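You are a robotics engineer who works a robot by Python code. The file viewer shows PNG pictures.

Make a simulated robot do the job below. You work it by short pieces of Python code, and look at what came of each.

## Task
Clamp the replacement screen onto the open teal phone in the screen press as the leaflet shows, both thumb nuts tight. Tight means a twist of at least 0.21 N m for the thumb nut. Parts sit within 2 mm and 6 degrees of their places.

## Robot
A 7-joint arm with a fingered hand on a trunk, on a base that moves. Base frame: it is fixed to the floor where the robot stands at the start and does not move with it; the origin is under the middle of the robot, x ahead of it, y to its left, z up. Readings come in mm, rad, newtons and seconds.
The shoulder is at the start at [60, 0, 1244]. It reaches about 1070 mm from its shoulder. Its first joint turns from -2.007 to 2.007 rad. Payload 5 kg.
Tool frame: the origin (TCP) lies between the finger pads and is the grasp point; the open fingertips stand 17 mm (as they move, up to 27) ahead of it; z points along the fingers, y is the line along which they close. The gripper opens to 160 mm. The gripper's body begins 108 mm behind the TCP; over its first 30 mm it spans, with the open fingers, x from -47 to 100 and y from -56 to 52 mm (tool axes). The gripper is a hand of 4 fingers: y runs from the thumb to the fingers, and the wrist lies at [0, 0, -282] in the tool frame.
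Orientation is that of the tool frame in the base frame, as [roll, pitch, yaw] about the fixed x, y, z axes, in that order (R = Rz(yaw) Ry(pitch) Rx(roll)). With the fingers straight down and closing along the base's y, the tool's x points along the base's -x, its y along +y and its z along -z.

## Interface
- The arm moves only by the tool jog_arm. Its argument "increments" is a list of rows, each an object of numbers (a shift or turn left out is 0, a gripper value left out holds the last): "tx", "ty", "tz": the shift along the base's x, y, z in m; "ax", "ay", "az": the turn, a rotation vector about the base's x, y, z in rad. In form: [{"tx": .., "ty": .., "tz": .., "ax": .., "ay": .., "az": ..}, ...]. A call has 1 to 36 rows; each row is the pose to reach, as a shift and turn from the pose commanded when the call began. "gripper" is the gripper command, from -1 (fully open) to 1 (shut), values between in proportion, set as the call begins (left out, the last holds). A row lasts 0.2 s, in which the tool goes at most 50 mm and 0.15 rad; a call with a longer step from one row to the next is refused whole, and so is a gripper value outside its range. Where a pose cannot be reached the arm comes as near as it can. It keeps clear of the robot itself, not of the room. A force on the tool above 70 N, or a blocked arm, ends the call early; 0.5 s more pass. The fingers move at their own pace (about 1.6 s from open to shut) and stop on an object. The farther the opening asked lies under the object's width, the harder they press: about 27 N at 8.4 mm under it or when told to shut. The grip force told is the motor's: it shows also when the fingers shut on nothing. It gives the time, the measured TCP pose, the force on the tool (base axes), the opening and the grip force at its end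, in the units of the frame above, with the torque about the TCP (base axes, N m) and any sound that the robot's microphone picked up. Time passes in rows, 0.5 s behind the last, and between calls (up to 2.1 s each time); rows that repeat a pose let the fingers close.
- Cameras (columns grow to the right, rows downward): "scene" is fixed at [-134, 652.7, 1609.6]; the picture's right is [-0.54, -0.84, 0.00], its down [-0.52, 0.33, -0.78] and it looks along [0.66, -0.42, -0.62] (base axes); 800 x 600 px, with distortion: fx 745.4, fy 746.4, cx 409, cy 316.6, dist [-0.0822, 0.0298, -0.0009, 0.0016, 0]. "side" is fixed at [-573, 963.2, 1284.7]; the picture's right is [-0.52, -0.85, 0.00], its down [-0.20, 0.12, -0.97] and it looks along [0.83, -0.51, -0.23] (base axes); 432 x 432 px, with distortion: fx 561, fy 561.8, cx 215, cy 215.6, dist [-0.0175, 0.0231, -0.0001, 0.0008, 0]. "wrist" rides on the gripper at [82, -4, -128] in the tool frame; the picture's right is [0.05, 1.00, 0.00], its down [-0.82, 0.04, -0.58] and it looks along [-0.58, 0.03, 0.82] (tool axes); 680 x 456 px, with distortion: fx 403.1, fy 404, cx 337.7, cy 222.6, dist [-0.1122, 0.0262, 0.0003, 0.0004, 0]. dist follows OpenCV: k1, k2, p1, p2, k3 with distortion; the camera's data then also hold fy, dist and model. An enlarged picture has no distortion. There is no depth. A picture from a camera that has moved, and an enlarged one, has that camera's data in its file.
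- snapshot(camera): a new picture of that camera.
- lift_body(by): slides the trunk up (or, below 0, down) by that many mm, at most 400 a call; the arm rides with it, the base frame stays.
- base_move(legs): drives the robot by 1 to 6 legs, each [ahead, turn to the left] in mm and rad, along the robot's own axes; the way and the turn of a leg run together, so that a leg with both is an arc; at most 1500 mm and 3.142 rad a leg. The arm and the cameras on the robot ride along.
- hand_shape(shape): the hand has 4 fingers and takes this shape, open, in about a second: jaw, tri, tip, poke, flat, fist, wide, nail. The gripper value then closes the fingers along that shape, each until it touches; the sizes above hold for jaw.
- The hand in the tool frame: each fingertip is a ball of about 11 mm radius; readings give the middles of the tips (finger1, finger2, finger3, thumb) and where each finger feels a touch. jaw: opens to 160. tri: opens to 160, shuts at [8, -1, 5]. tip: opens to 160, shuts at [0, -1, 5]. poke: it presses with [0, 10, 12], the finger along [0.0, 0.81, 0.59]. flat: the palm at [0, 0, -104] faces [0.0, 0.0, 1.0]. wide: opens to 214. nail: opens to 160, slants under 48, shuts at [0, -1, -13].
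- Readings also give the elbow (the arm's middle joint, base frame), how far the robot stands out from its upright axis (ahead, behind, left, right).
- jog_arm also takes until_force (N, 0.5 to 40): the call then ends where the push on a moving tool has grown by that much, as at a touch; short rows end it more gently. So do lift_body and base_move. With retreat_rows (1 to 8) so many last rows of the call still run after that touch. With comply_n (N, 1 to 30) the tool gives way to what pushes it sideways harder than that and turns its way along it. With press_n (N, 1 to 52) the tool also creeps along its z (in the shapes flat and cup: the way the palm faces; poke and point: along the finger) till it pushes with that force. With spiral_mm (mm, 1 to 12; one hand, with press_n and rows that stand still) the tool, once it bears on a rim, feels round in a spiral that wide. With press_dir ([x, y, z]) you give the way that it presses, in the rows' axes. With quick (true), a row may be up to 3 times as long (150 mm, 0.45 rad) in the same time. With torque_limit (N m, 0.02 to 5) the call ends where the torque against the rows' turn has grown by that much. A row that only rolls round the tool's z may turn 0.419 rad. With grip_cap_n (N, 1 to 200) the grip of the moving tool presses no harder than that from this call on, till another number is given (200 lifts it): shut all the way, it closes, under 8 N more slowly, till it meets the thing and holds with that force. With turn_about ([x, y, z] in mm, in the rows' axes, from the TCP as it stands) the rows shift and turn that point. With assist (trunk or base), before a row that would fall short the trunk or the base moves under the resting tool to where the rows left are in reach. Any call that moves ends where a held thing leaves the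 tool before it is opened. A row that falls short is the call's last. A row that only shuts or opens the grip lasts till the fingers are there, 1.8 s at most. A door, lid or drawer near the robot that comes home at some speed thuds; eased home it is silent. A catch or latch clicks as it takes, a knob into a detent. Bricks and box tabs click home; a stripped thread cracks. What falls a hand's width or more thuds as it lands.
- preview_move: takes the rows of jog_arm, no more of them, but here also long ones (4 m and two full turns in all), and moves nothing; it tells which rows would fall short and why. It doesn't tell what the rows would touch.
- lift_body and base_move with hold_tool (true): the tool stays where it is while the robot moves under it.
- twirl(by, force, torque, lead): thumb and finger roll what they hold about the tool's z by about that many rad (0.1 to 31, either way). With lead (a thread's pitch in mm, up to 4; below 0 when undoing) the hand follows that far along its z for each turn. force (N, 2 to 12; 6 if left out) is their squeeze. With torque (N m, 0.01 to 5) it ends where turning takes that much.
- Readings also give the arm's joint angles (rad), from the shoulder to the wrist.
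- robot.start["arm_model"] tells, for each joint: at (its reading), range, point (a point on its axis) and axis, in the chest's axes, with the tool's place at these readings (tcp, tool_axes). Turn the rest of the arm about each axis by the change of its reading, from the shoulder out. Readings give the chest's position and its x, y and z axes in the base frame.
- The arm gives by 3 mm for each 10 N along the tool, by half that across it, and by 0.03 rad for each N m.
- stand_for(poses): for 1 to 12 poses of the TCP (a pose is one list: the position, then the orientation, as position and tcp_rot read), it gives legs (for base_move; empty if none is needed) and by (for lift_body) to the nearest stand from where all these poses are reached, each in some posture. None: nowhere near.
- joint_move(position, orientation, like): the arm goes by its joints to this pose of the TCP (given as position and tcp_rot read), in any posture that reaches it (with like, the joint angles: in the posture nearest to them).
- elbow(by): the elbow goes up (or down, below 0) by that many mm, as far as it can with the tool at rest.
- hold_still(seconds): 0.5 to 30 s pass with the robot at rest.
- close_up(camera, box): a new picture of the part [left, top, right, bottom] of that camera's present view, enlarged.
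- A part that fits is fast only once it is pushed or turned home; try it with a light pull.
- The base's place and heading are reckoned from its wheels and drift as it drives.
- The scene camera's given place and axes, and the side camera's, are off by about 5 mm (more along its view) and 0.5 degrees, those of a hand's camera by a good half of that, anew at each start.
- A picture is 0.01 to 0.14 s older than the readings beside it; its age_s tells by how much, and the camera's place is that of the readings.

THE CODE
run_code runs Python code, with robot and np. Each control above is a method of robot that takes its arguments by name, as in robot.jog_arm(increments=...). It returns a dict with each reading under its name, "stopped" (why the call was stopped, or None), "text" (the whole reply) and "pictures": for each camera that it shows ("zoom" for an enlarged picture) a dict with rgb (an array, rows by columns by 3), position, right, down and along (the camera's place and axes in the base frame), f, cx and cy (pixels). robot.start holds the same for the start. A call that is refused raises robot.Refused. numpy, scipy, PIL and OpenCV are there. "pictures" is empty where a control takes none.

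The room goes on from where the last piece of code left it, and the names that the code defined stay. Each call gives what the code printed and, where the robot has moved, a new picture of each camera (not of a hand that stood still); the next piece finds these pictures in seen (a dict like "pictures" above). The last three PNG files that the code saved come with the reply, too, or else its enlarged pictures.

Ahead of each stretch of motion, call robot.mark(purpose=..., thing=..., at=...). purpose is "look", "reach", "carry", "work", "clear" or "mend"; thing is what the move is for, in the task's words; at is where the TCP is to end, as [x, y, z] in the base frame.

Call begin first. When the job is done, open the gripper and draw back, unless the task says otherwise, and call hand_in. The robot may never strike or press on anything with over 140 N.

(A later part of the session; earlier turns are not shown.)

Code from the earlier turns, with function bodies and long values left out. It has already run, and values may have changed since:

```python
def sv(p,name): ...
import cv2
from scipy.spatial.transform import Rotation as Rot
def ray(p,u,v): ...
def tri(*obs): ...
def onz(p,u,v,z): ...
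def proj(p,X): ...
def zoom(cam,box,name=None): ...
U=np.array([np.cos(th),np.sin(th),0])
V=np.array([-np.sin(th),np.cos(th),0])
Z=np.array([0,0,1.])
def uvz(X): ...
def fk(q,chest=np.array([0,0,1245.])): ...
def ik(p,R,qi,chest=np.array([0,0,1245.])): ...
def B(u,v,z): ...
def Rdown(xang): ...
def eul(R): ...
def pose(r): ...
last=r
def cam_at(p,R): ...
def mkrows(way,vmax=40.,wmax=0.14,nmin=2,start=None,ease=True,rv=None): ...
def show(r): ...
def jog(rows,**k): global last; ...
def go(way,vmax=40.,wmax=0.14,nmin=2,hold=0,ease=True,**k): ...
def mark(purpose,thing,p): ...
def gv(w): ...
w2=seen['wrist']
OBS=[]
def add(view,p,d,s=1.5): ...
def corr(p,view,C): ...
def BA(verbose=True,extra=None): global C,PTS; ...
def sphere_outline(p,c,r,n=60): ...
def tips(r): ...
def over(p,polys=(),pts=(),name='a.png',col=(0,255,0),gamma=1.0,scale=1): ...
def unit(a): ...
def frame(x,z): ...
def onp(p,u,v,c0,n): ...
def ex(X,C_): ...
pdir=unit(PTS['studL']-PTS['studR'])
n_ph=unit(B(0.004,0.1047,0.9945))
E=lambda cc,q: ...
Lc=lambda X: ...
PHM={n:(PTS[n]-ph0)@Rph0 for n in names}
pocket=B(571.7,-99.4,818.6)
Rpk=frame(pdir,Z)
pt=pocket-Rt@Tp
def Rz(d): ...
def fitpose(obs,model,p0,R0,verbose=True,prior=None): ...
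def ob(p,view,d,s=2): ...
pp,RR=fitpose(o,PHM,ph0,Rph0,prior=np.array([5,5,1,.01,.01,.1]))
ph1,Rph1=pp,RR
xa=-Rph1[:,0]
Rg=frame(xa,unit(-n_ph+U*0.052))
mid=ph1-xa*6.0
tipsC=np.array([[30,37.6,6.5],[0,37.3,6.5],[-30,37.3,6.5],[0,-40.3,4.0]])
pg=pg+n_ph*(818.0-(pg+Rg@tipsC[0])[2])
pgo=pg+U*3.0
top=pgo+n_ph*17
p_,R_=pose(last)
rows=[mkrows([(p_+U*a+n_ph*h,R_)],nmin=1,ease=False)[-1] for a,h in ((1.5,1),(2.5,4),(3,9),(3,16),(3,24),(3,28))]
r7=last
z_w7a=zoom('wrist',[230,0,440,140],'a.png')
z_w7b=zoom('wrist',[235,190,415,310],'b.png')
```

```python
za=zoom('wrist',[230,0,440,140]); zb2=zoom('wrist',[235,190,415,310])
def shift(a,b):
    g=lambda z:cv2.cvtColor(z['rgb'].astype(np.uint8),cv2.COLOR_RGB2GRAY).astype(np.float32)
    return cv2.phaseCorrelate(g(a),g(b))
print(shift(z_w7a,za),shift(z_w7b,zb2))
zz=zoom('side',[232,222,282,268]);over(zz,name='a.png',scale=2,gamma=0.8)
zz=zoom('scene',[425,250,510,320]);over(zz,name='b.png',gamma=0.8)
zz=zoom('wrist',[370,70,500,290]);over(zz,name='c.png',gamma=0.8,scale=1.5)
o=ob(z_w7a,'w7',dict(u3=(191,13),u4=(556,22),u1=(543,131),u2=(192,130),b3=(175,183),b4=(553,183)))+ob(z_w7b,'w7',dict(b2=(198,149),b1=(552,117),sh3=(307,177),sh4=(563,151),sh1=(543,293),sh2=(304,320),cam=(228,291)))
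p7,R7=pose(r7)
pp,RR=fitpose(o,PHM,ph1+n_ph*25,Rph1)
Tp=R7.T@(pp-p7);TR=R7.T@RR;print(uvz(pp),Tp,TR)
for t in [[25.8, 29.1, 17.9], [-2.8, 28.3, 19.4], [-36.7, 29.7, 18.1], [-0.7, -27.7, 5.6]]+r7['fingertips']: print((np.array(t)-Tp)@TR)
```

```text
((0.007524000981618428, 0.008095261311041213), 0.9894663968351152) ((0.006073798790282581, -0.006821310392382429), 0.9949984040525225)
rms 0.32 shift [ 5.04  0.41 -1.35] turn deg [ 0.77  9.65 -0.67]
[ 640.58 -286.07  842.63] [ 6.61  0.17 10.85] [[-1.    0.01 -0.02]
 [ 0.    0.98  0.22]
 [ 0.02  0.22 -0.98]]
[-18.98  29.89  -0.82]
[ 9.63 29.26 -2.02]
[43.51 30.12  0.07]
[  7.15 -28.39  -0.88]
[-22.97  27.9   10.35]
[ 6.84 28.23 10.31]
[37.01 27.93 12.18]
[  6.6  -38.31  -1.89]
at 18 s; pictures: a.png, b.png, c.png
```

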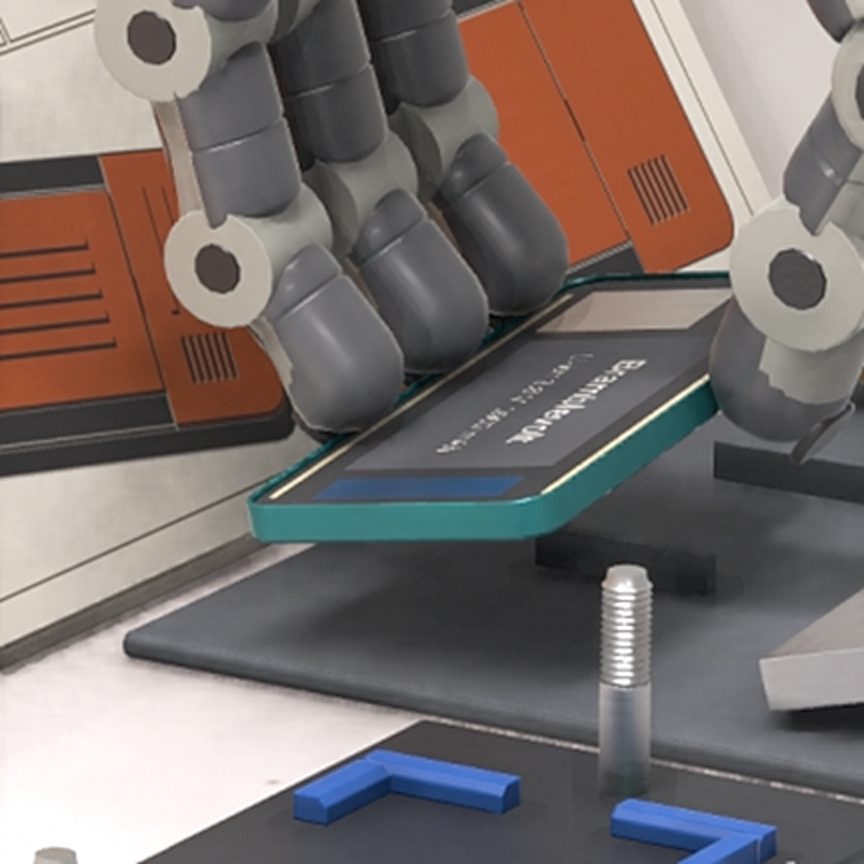

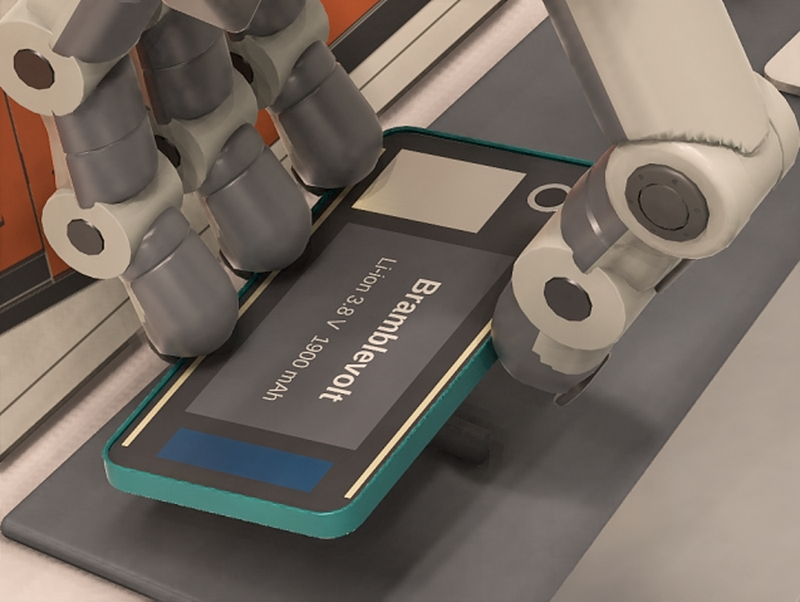

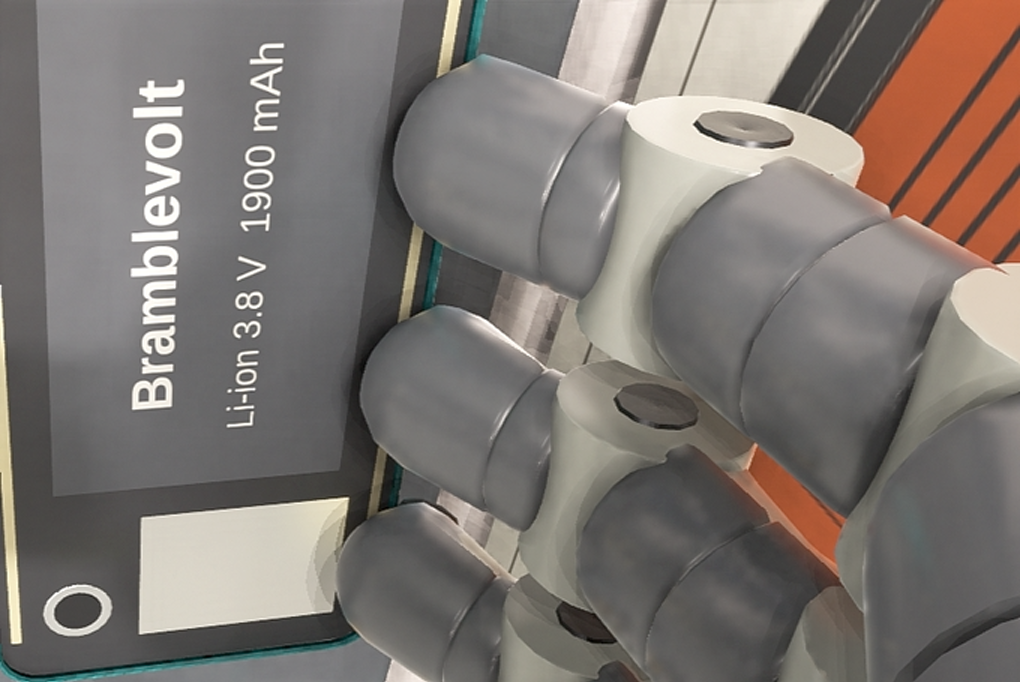

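```python
def Rax(a,d): return Rot.from_rotvec(unit(a)*np.radians(d)).as_matrix()
pu=np.cross(pdir,Z)   # press's own 'away' axis
def place_phone(tilt):
    Rp=Rax(pdir,-tilt)@Rpk      # far side up
    edge=pocket-Z*8-pu*29.1      # near bottom edge
    c=edge-Rp@np.array([0,29.25,-8.])
    Rt=Rp@TR.T;return c-Rt@Tp,Rt,c,Rp
pt,Rt,cph,Rp=place_phone(6.5);print(uvz(pt),uvz(Rt.T),uvz(cph),uvz(Rp.T))
p7,R7=pose(last)
way=[(B(630,-268,888),Rz(158)@Rt),(B(600,-190,905),Rz(92)@Rt),(B(578,-120,895),Rz(25)@Rt),(pt+Z*42,Rt)]
rows=mkrows(way,vmax=[15,30,30,15],wmax=0.125);print(len(rows),robot.preview_move(increments=rows)['text'])
mark('carry','teal phone',pt)
r=jog(rows+[rows[-1]])
r8=last
z_w8a=zoom('wrist',[230,0,440,140],'a.png'); z_w8b=zoom('wrist',[235,200,415,330],'b.png')
z_s8=zoom('scene',[375,300,505,435],'c.png');z_d8=zoom('side',[212,225,292,300])
```

```text
[572.19 -92.97 832.73] [[-0.01 -1.   -0.02]
 [-0.99  0.01  0.11]
 [-0.11  0.02 -0.99]] [570.76 -99.39 821.86] [[ 0.01  1.   -0.  ]
 [-0.99  0.01 -0.11]
 [-0.11  0.    0.99]]
28 every row is in reach
fingertips at the last pose, as now bent (base frame): [[544.0, 111.0, 870.0], [532.0, 139.0, 870.0], [520.0, 166.0, 871.0], [595.0, 166.0, 866.0]]
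t 23.9 stop None uvz [573.87 -92.77 873.2 ] xang -91.05 zaxis [-109.   20. -994.] F [ 0.11  0.5  -1.3 ] M [ 0.05 -0.02  0.02] w 44.8 ff 15.1
   fingertips: [[29.6, 29.6, 6.5], [-0.2, 30.0, 7.1], [-30.4, 30.2, 5.7], [-0.2, -37.6, 4.4]]
   touch: [[25.0, 28.4, 17.8], [-4.0, 27.6, 18.8], [-35.3, 29.8, 18.4], [0.1, -28.9, 6.2]]
   joint angles: [-1.223, 1.204, -1.084, 2.035, 0.976, 1.244, 1.772]
   joints allow a turn about the tool's z of: [1.571, -6.283]
   robot x, y, heading: [89.3, 0.9, 0.004]
at 24 s; pictures: scene, wrist, side, a.png, b.png, c.png
```

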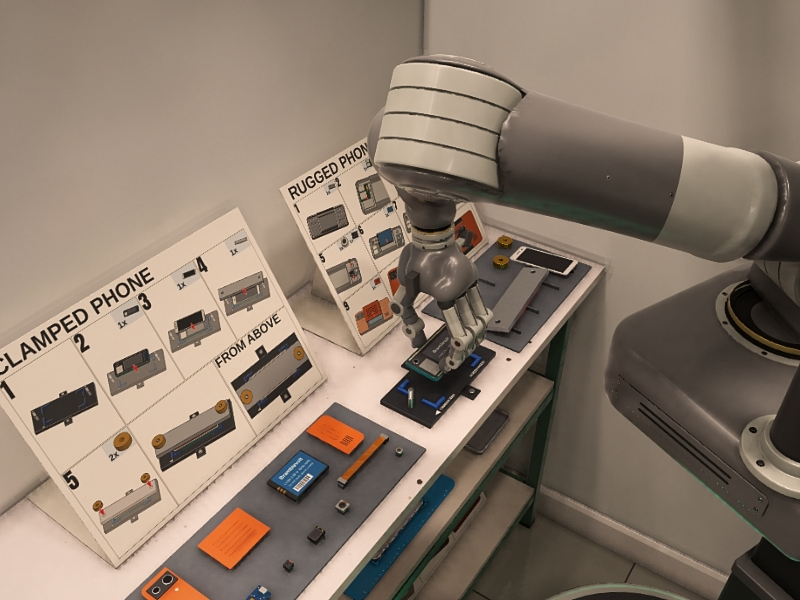

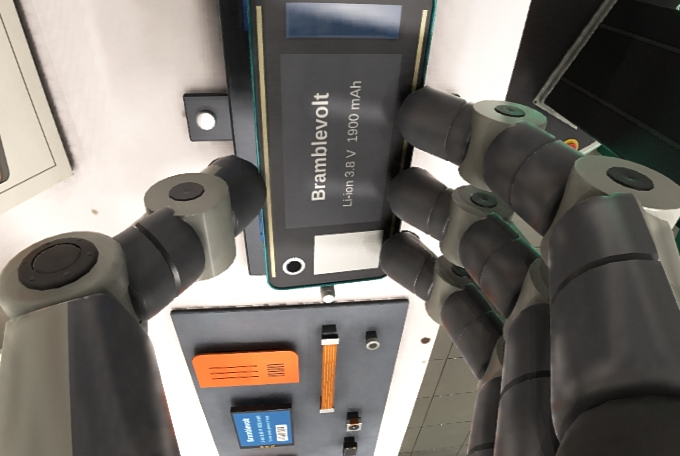

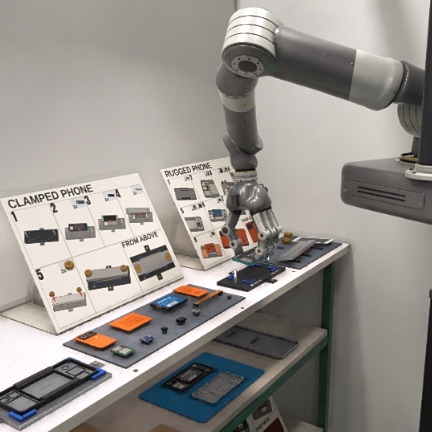

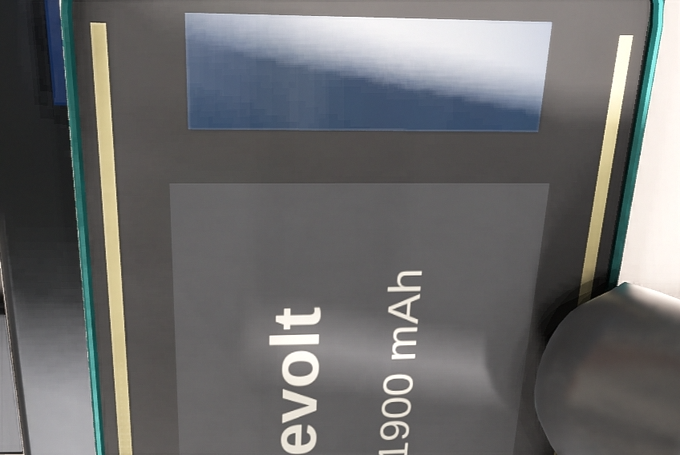

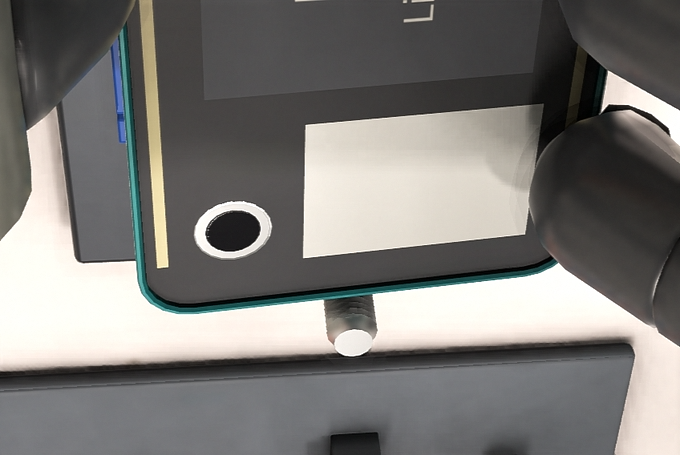

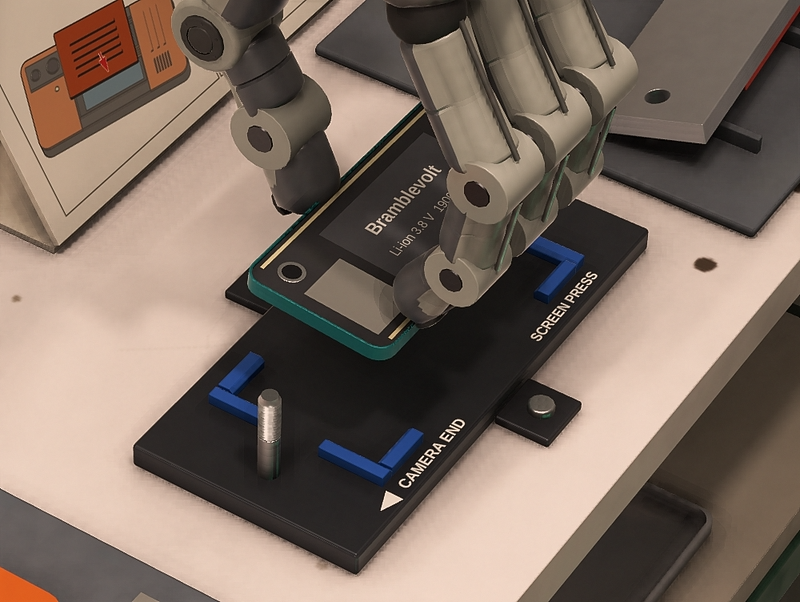

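```python
w8=seen['wrist']
z_w8c=zoom('wrist',[150,60,290,180],'a.png'); z_s8b=zoom('scene',[395,330,475,390],'b.png')
add('w8',z_w8b,dict(studL=(353,342),pl4=(76,260)),2)
over(z_d8,name='c.png',scale=2)
```

```text
at 24 s; pictures: a.png, b.png, c.png
```

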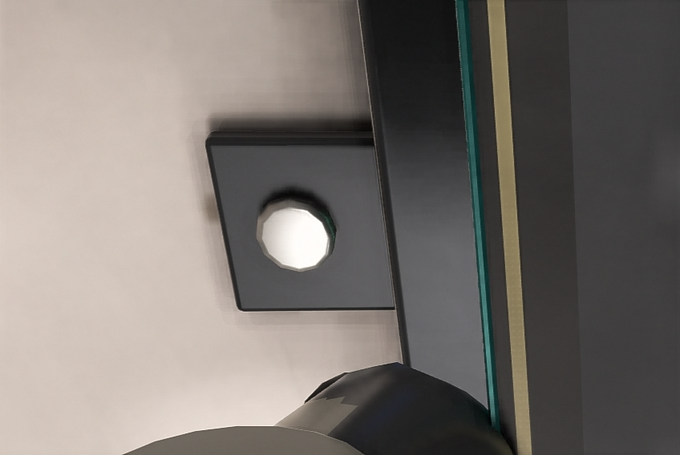

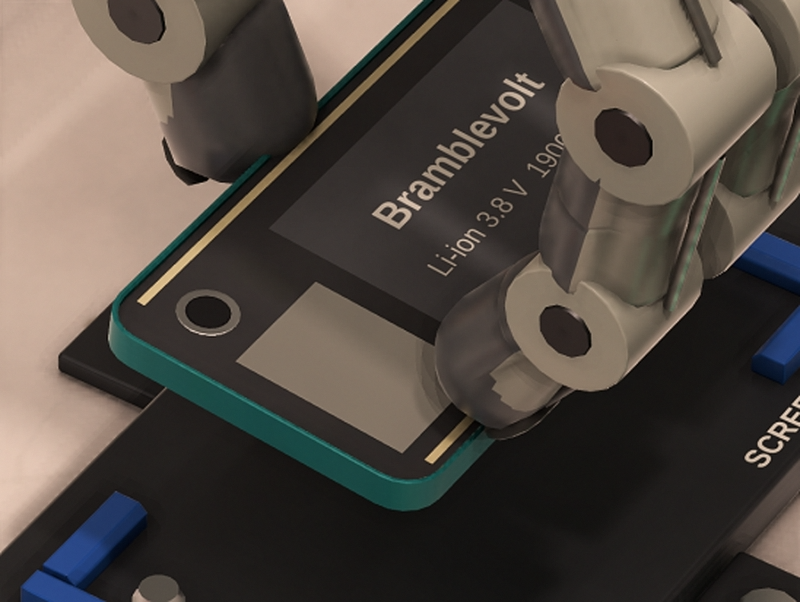

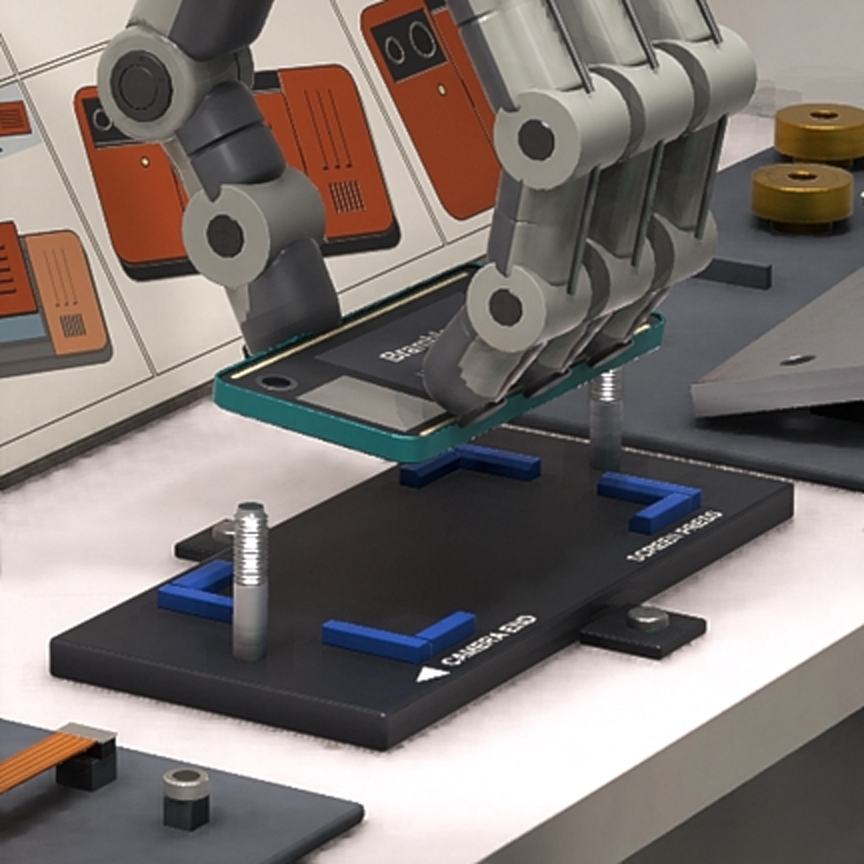

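```python
add('w8',z_w8c,dict(scrF=(295,237)),2)
add('w8',z_w8b,dict(cam8=(233,230),sh2_8=(303,258),sh3_8=(305,125),sh1_8=(526,234),b2_8=(204,100)),1.5)
add('w8',z_w8a,dict(b3_8=(170,183)),1.5)
add('scene',z_s8b,dict(cam8=(208,312),sh2_8=(236,361),sh3_8=(316,282),sh1_8=(403,452),b2_8=(269,228),b3_8=(506,0)),2)
add('side',z_d8,dict(cam8=(137,191)),1.5)
OBS[:]=[o for o in OBS if o[2]!='b3_8']
BA(verbose=False,extra=ex)
for k in ['wrist','w2','w3','w8']: print(k,C[k][:3],np.degrees(C[k][3:]))
for n in ['bkRF','bkRN','bkLF','studL','studR','scrF','pl4']: print(n,uvz(PTS[n]))
pc=(PTS['studL']+PTS['studR'])/2; pdir=unit((PTS['studL']-PTS['studR'])*[1,1,0]);pu=np.cross(pdir,Z)
o=ob(z_w8a,'w8',dict(u3=(185,13),u4=(551,22),u1=(538,131),u2=(188,129),b3=(170,183),b4=(549,183)))+ob(z_w8b,'w8',dict(b2=(204,100),b1=(532,73),sh3=(305,125),sh4=(543,104),sh1=(526,234),sh2=(303,258),cam=(233,230)))
os_=ob(z_s8b,'scene',dict(cam=(208,312),sh2=(236,361),sh3=(316,282),sh1=(403,452),b2=(269,228)))
pp,RR=fitpose(o,PHM,cph+Z*42,Rp);print(uvz(pp))
pp,RR=fitpose(o+os_,PHM,cph+Z*42,Rp);print(uvz(pp),'press',uvz(pc),np.degrees(np.arctan2(pdir@V,pdir@U)),uvz(RR.T))
```

```text
wrist [0.82 2.2  3.83] [-0.15 -0.02  0.12]
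w2 [ 0.44  0.41 -0.54] [0.04 0.02 0.04]
w3 [-0.49 -0.03  0.35] [-0.    0.02 -0.03]
w8 [-0.08 -0.22 -0.08] [-0.01 -0.    0.01]
bkRF [ 607.55 -165.48  815.47]
bkRN [ 536.21 -164.97  815.46]
bkLF [608.74 -28.62 815.48]
studL [573.26 -12.45 847.23]
studR [ 571.67 -180.77  847.2 ]
scrF [630.65 -97.2  807.45]
pl4 [618.93   2.54 810.33]
rms 0.39 shift [ 2.04 -2.23  0.03] turn deg [ 0.25  0.81 -0.24]
[ 572.79 -101.62  863.89]
rms 1.04 shift [ 1.93 -1.76 -1.16] turn deg [ 0.63  1.38 -0.24]
[ 572.68 -101.15  862.7 ] press [572.46 -96.61 847.22] 89.45831341702396 [[ 0.01  1.    0.01]
 [-1.    0.02 -0.09]
 [-0.09 -0.01  1.  ]]
at 24 s; pictures: none, as the robot has not moved
```

```python
pocket=np.r_[pc[:2],818.7];Rpk=frame(pdir,Z)
p8,R8=pose(last)
pp=pp+Z*0.4
Tp=R8.T@(pp-p8);TR=R8.T@RR
pt,Rt,cph,Rp=place_phone(6.3);print(uvz(pt-p8),uvz(np.degrees(Rot.from_matrix(Rt@R8.T).as_rotvec())))
r=go([(pt+Z*22,Rt),(pt+Z*7,Rt)],vmax=10,hold=1)
r9=last
z_w9a=zoom('wrist',[200,0,470,140]); z_w9b=zoom('wrist',[215,200,435,350],'a.png')
z_s9=zoom('scene',[385,345,480,425],'b.png');z_d9=zoom('side',[215,245,285,295]);over(z_d9,name='c.png',scale=2)
```

```text
[ -1.37   4.67 -41.3 ] [-0.63 -1.18  0.27]
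t 25.1 stop None uvz [571.05 -87.33 839.2 ] xang -90.42 zaxis [ -90.    5. -996.] F [ 0.31  0.19 -1.1 ] M [0.01 0.04 0.  ] w 44.8 ff 14.5
   fingertips: [[29.6, 29.6, 6.5], [-0.2, 30.0, 7.1], [-30.4, 30.2, 5.7], [-0.2, -37.6, 4.4]]
   touch: [[25.3, 28.0, 18.4], [-3.6, 27.4, 19.0], [-36.6, 28.6, 17.5], [0.2, -29.0, 6.2]]
   joint angles: [-1.234, 1.278, -1.038, 2.032, 1.096, 1.194, 1.749]
   joints allow a turn about the tool's z of: [1.396, -6.283]
   robot x, y, heading: [89.3, 0.9, 0.004]
at 25 s; pictures: scene, wrist, side, a.png, b.png, c.png
```

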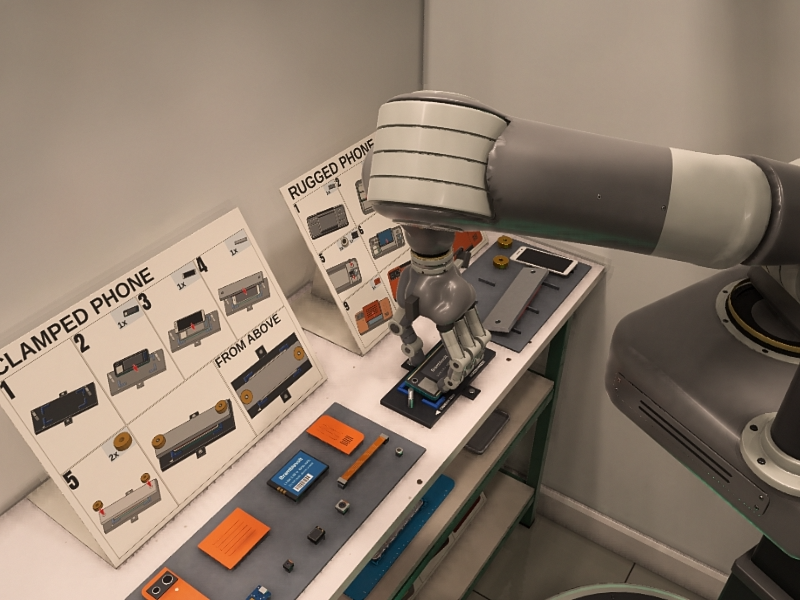

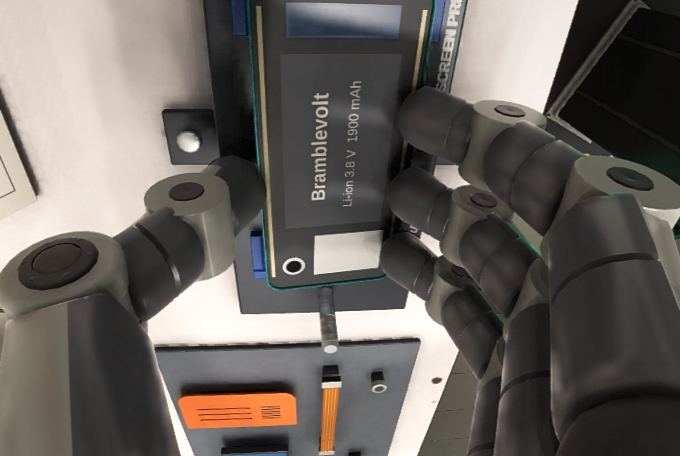

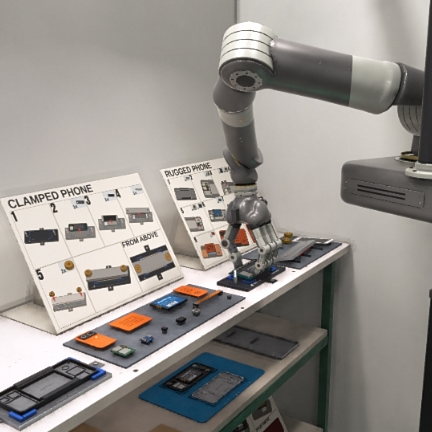

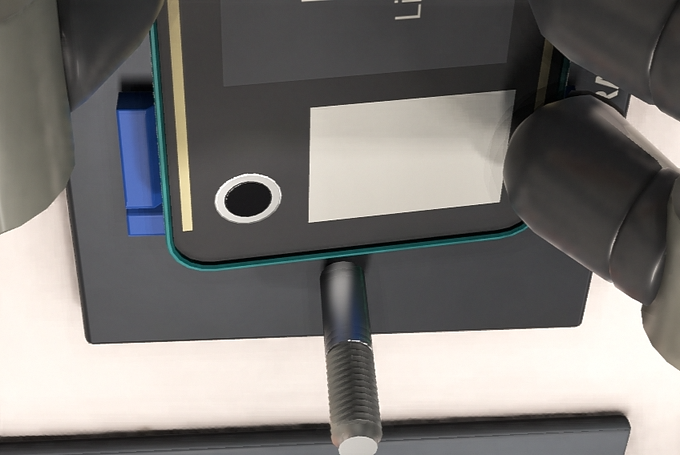

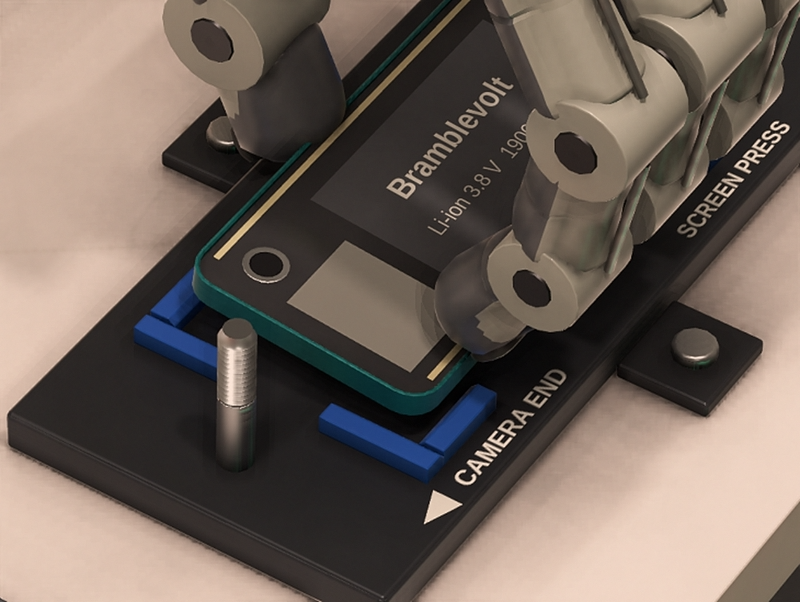

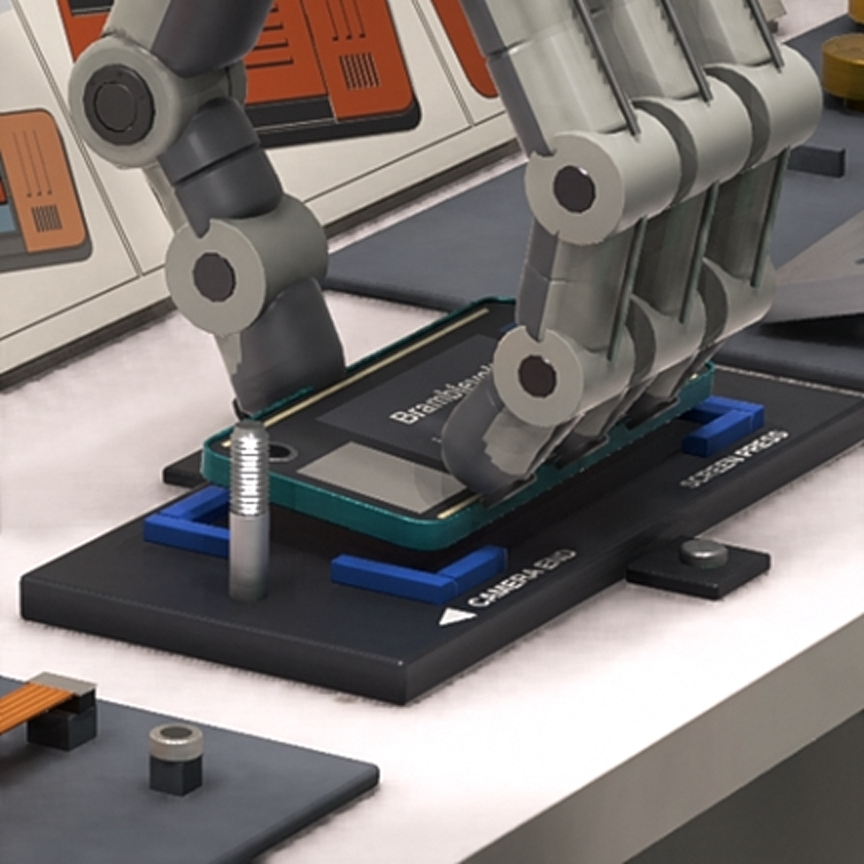

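```python
add('w9',z_w9b,dict(studL=(358,447),pl4=(87,342),pl3=(582,324),bkLF=(128,235),cam9=(248,198),sh2_9=(308,223),sh3_9=(309,108),sh1_9=(501,202),b2_9=(224,86)),1.5)
add('scene',z_s9,dict(cam9=(266,265),sh2_9=(287,302),sh3_9=(345,241),sh1_9=(412,371),b2_9=(312,201),bkLF=(135,328),studL=(237,329)),2)
BA(verbose=False,extra=ex)
for k in ['wrist','w8','w9']: print(k,C[k][:3],np.degrees(C[k][3:]))
for n in ['bkRF','bkRN','bkLF','studL','studR','scrF','pl4']: print(n,uvz(PTS[n]))
pc=(PTS['studL']+PTS['studR'])/2; pdir=unit((PTS['studL']-PTS['studR'])*[1,1,0]);pu=np.cross(pdir,Z)
# phone model from the refit
names=list(PHM);Q=np.array([PTS[n] for n in names]);M=np.array([PHM[n] for n in names])
Rk=Rot.align_vectors(Q-Q.mean(0),M-M.mean(0))[0].as_matrix();PHM={n:(PTS[n]-Q.mean(0))@Rk+M.mean(0) for n in names}
sx=lambda u,v:((u-z_w8a['cx'])/z_w8a['f']*z_w9a['f']+z_w9a['cx'],(v-z_w8a['cy'])/z_w8a['f']*z_w9a['f']+z_w9a['cy'])
o=ob(z_w9a,'w9',{k:sx(*v) for k,v in dict(u3=(185,13),u4=(551,22),u1=(538,131),u2=(188,129),b3=(170,183),b4=(549,183)).items()})+ob(z_w9b,'w9',dict(cam=(248,198),sh2=(308,223),sh3=(309,108),sh1=(501,202),b2=(224,86),sh4=(515,90)))
os_=ob(z_s9,'scene',dict(cam=(266,265),sh2=(287,302),sh3=(345,241),sh1=(412,371),b2=(312,201)))
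pp,RR=fitpose(o,PHM,cph+Z*7,Rp);print(uvz(pp))
pp,RR=fitpose(o+os_,PHM,cph+Z*7,Rp);print(uvz(pp),'press',uvz(pc),np.degrees(np.arctan2(pdir@V,pdir@U)),uvz(RR.T)*1000)
def rrect(L,W,r,z,n=8):
    out=[]
    for sx_,sy_,a0 in((1,1,0),(-1,1,90),(-1,-1,180),(1,-1,270)):
        a=np.radians(a0+np.linspace(0,90,n));out+=list(np.c_[sx_*(L/2-r)+r*np.cos(a),sy_*(W/2-r)+r*np.sin(a),np.full(n,z)])
    return np.array(out+out[:1])
c=corr(z_s9,'scene',C);over(c,[proj(c,pp+rrect(124,58.5,7,z)@RR.T) for z in(0,-8)],name='a.png',gamma=0.7)
c=corr(z_d9,'side',C);over(c,[proj(c,pp+rrect(124,58.5,7,z)@RR.T) for z in(0,-8)],name='b.png',gamma=0.7,scale=2)
```

```text
wrist [0.46 2.29 4.04] [-0.14 -0.01  0.14]
w8 [-0.37 -0.64 -0.18] [-0.02  0.    0.03]
w9 [0.31 0.4  0.06] [ 0.02 -0.   -0.05]
bkRF [ 607.3  -165.74  815.52]
bkRN [ 535.99 -165.25  815.51]
bkLF [608.48 -28.85 815.53]
studL [572.96 -12.87 847.08]
studR [ 571.5  -181.1   847.07]
scrF [630.36 -97.48 807.51]
pl4 [618.66   2.15 810.31]
rms 0.37 shift [-0.28 -0.22 -0.24] turn deg [-0.64 -0.42  0.33]
[571.28 -96.82 828.62]
rms 0.45 shift [-0.31 -0.09 -0.62] turn deg [-0.46 -0.05  0.35]
[571.25 -96.69 828.24] press [572.23 -96.99 847.07] 89.50384310013946 [[   3.42  999.96   -7.95]
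 [-993.86    2.52 -110.58]
 [-110.55    8.28  993.84]]
at 25 s; pictures: a.png, b.png
```

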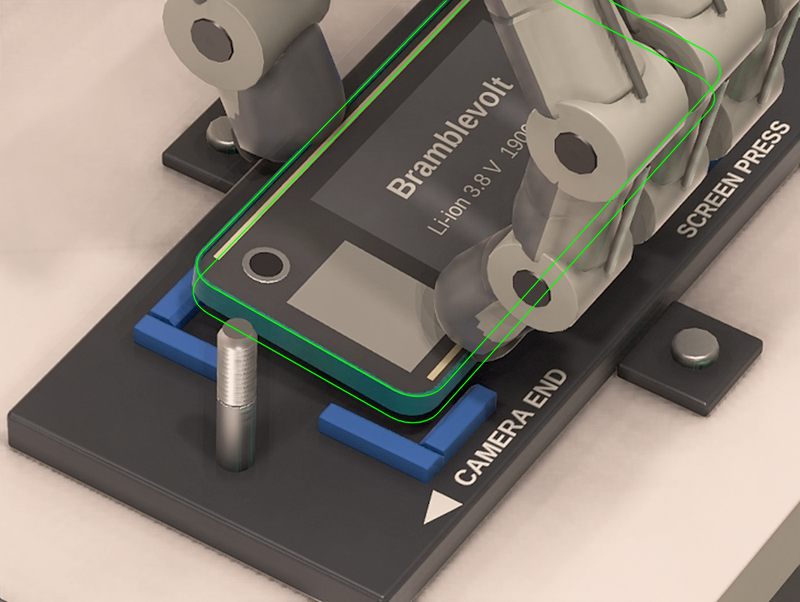

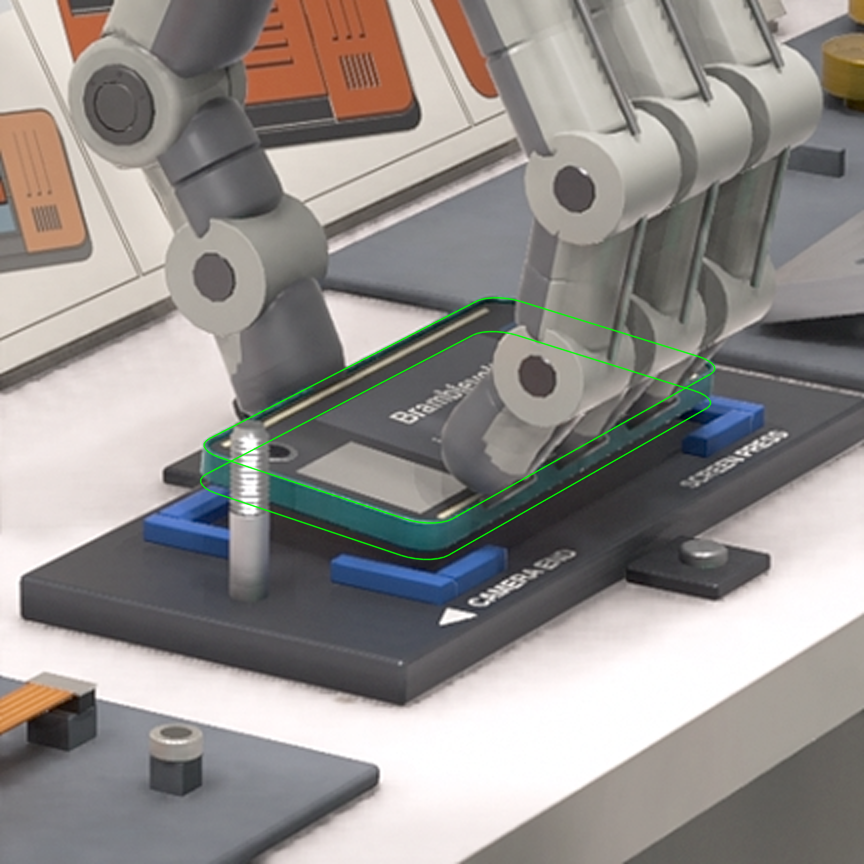

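```python
p9,R9=pose(last)
dR=Rot.from_rotvec(Z*np.radians(-0.28)+U*np.radians(0.4)).as_matrix()
tgt=p9+U*0.25-V*0.3
rows=[mkrows([(tgt-Z*h,dR@R9)],nmin=1,ease=False)[-1] for h in (2,4,5.5,7,8,9,10)]
r=jog(rows,until_force=2.5)
z_s10=zoom('scene',[385,330,500,425],'b.png');z_d10=zoom('side',[215,245,285,295]);over(z_d10,name='c.png',scale=2)
```

```text
t 26.9 stop stopped in row 6: the force on the tool changed by as much as was asked; the commanded pose now lies on the row's line, as far along as the tool got uvz [572.23 -88.85 832.5 ] xang -91.05 zaxis [ -87.   17. -996.] F [-1.56 -0.06  0.9 ] M [ 0.   -0.07 -0.01] w 44.7 ff 15.3
   fingertips: [[29.6, 29.6, 6.5], [-0.2, 30.0, 7.1], [-30.4, 30.2, 5.7], [-0.2, -37.6, 4.4]]
   touch: [[25.7, 27.7, 17.1], [-3.0, 29.7, 18.4], [-35.9, 29.1, 18.3], [1.2, -30.7, 6.8]]
   joint angles: [-1.218, 1.283, -1.025, 2.028, 1.119, 1.192, 1.74]
   joints allow a turn about the tool's z of: [1.396, -6.283]
   robot x, y, heading: [89.3, 0.9, 0.004]
   stopped in row 6: the force on the tool changed by as much as was asked; the commanded pose now lies on the row's line, as far along as the tool got
at 27 s; pictures: scene, wrist, side, b.png, c.png
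```

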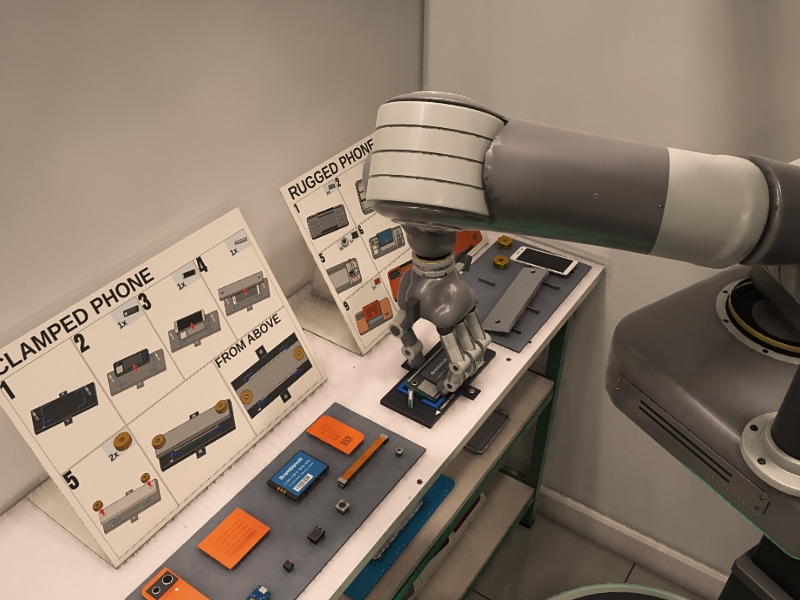

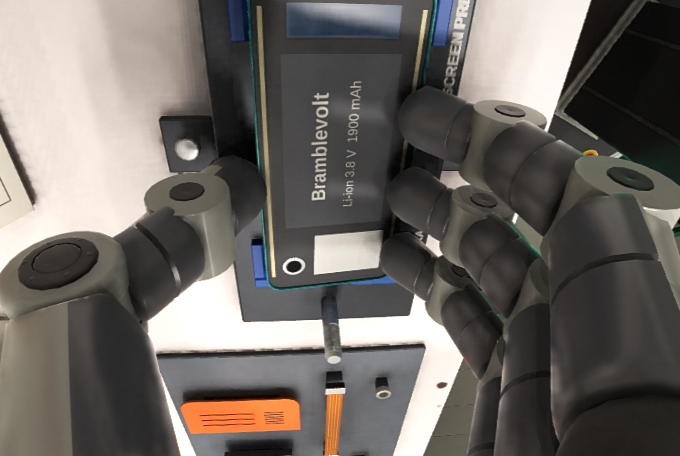

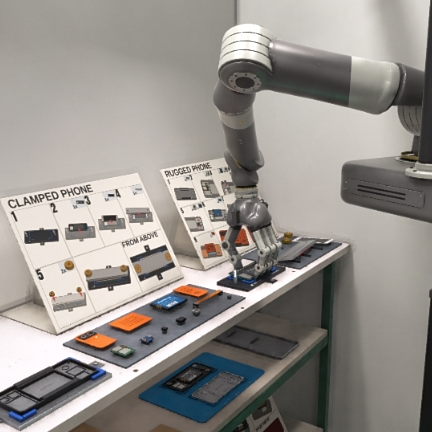

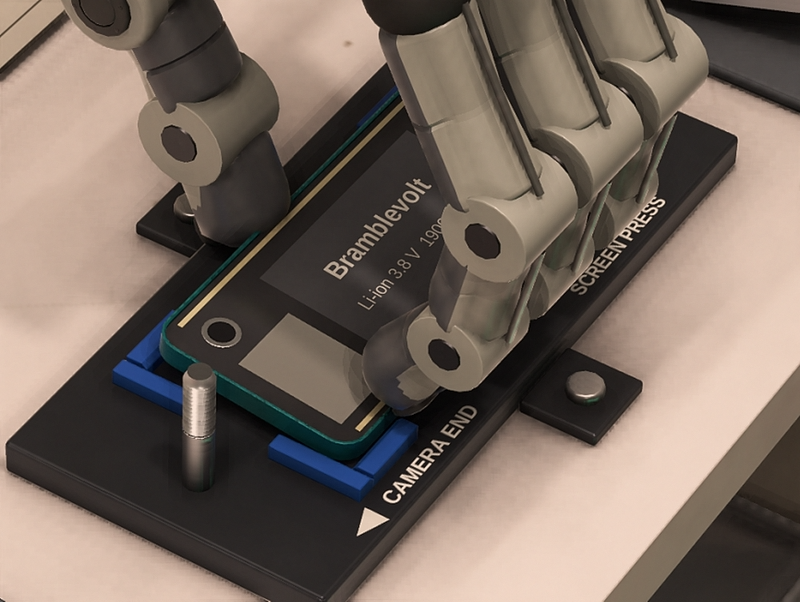

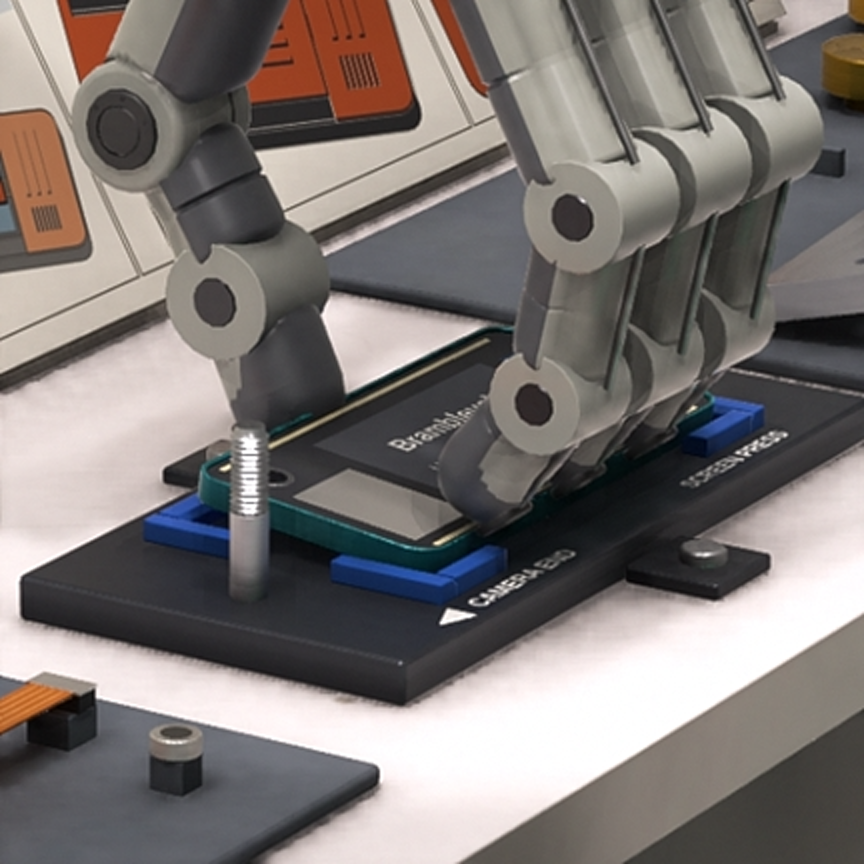

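```python
p_,R_=pose(last)
up=B(568,-112,885);Rup=Rdown(-93)
mark('clear','teal phone',up)
rows=[mkrows([(p_+Z*h,R_)],nmin=1,ease=False)[-1] for h in (0.6,1.5,5)]+mkrows([(p_+Z*22,R_),(up,Rup)],vmax=16,ease=False)[0:]
r=jog(rows,gripper=-1.0)
r11=last
z_s11=zoom('scene',[385,330,500,425],'a.png');z_d11=zoom('side',[215,245,285,295]);over(z_d11,name='b.png',scale=2)
z_w11=zoom('wrist',[170,0,510,290],'c.png')
```

```text
t 30.2 stop None uvz [ 567.62 -112.44  883.9 ] xang -92.94 zaxis [   -3.    -5. -1000.] F [-0.59  0.16 -0.1 ] M [-0.02 -0.02 -0.02] w 159.4 ff 0.0
   fingertips: [[29.1, 91.1, 6.7], [-0.5, 91.2, 5.8], [-30.0, 89.8, 6.6], [0.1, -93.5, 4.2]]
   joint angles: [-1.248, 1.175, -1.114, 2.152, 1.136, 1.154, 1.682]
   joints allow a turn about the tool's z of: [1.571, -6.283]
   robot x, y, heading: [89.3, 0.9, 0.004]
at 30 s; pictures: scene, wrist, side, a.png, b.png, c.png
```

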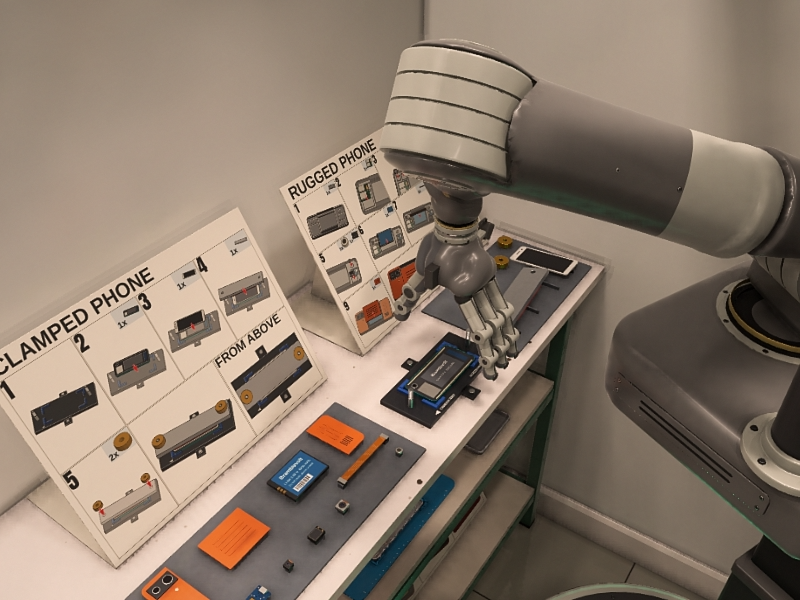

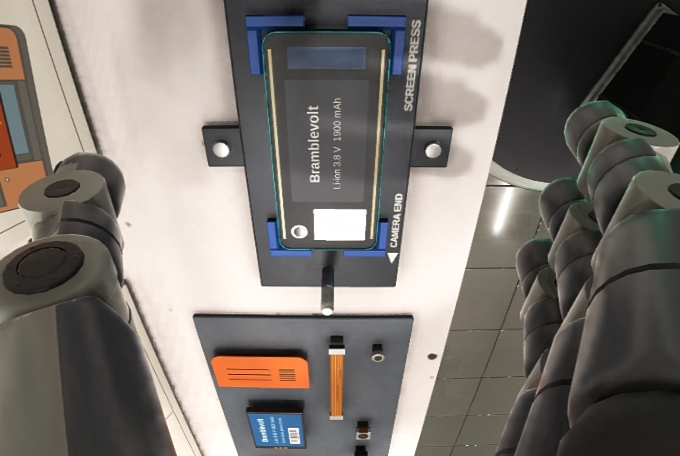

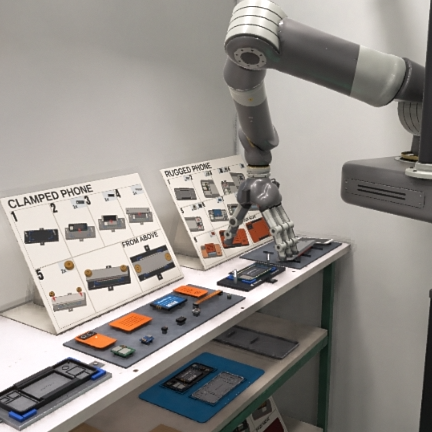

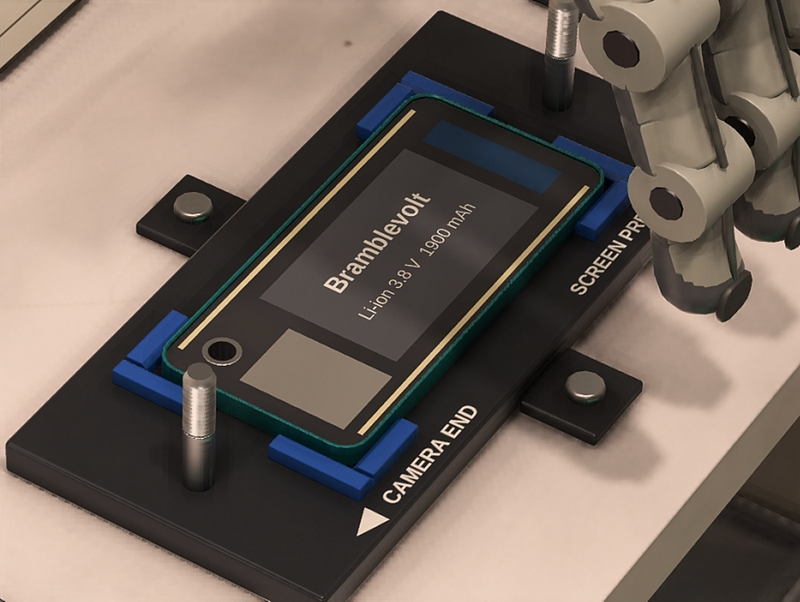

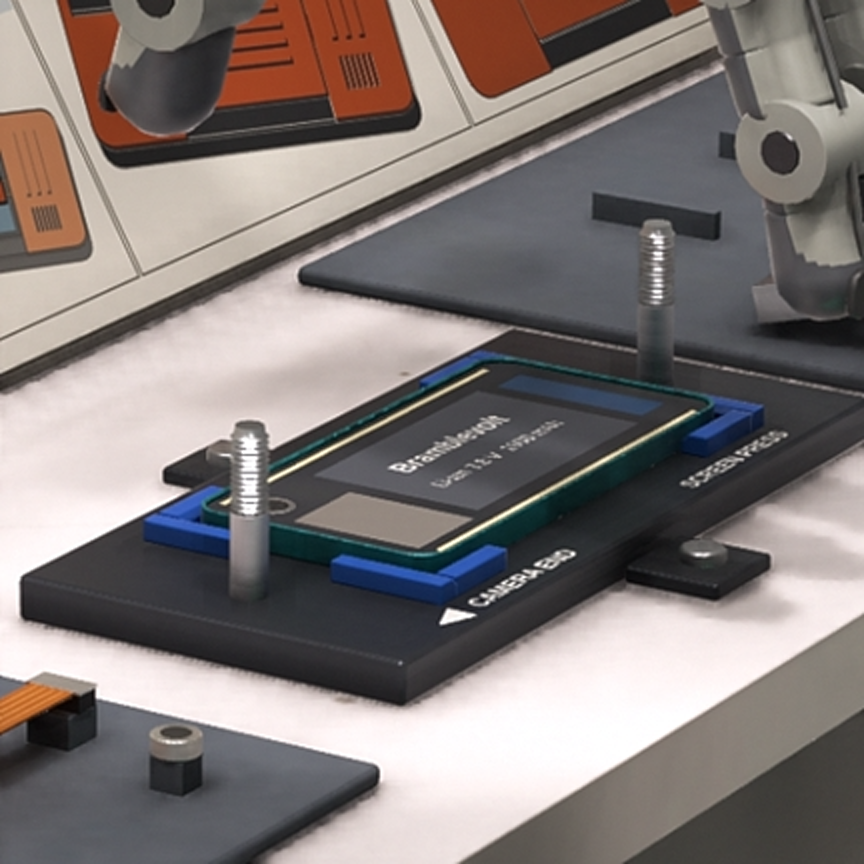

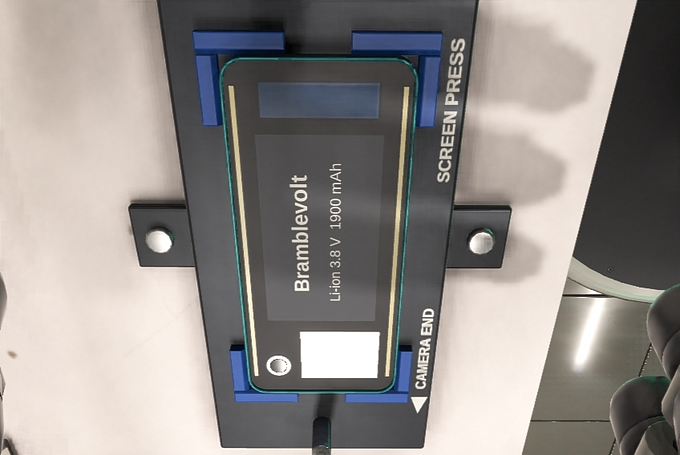

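```python
w11=seen['wrist']
z_w11a=zoom('wrist',[235,0,435,130],'a.png');z_w11b=zoom('wrist',[235,185,435,325],'b.png')
over(w2,name='c.png',scale=2,gamma=0.8)
```

```text
at 30 s; pictures: a.png, b.png, c.png
```

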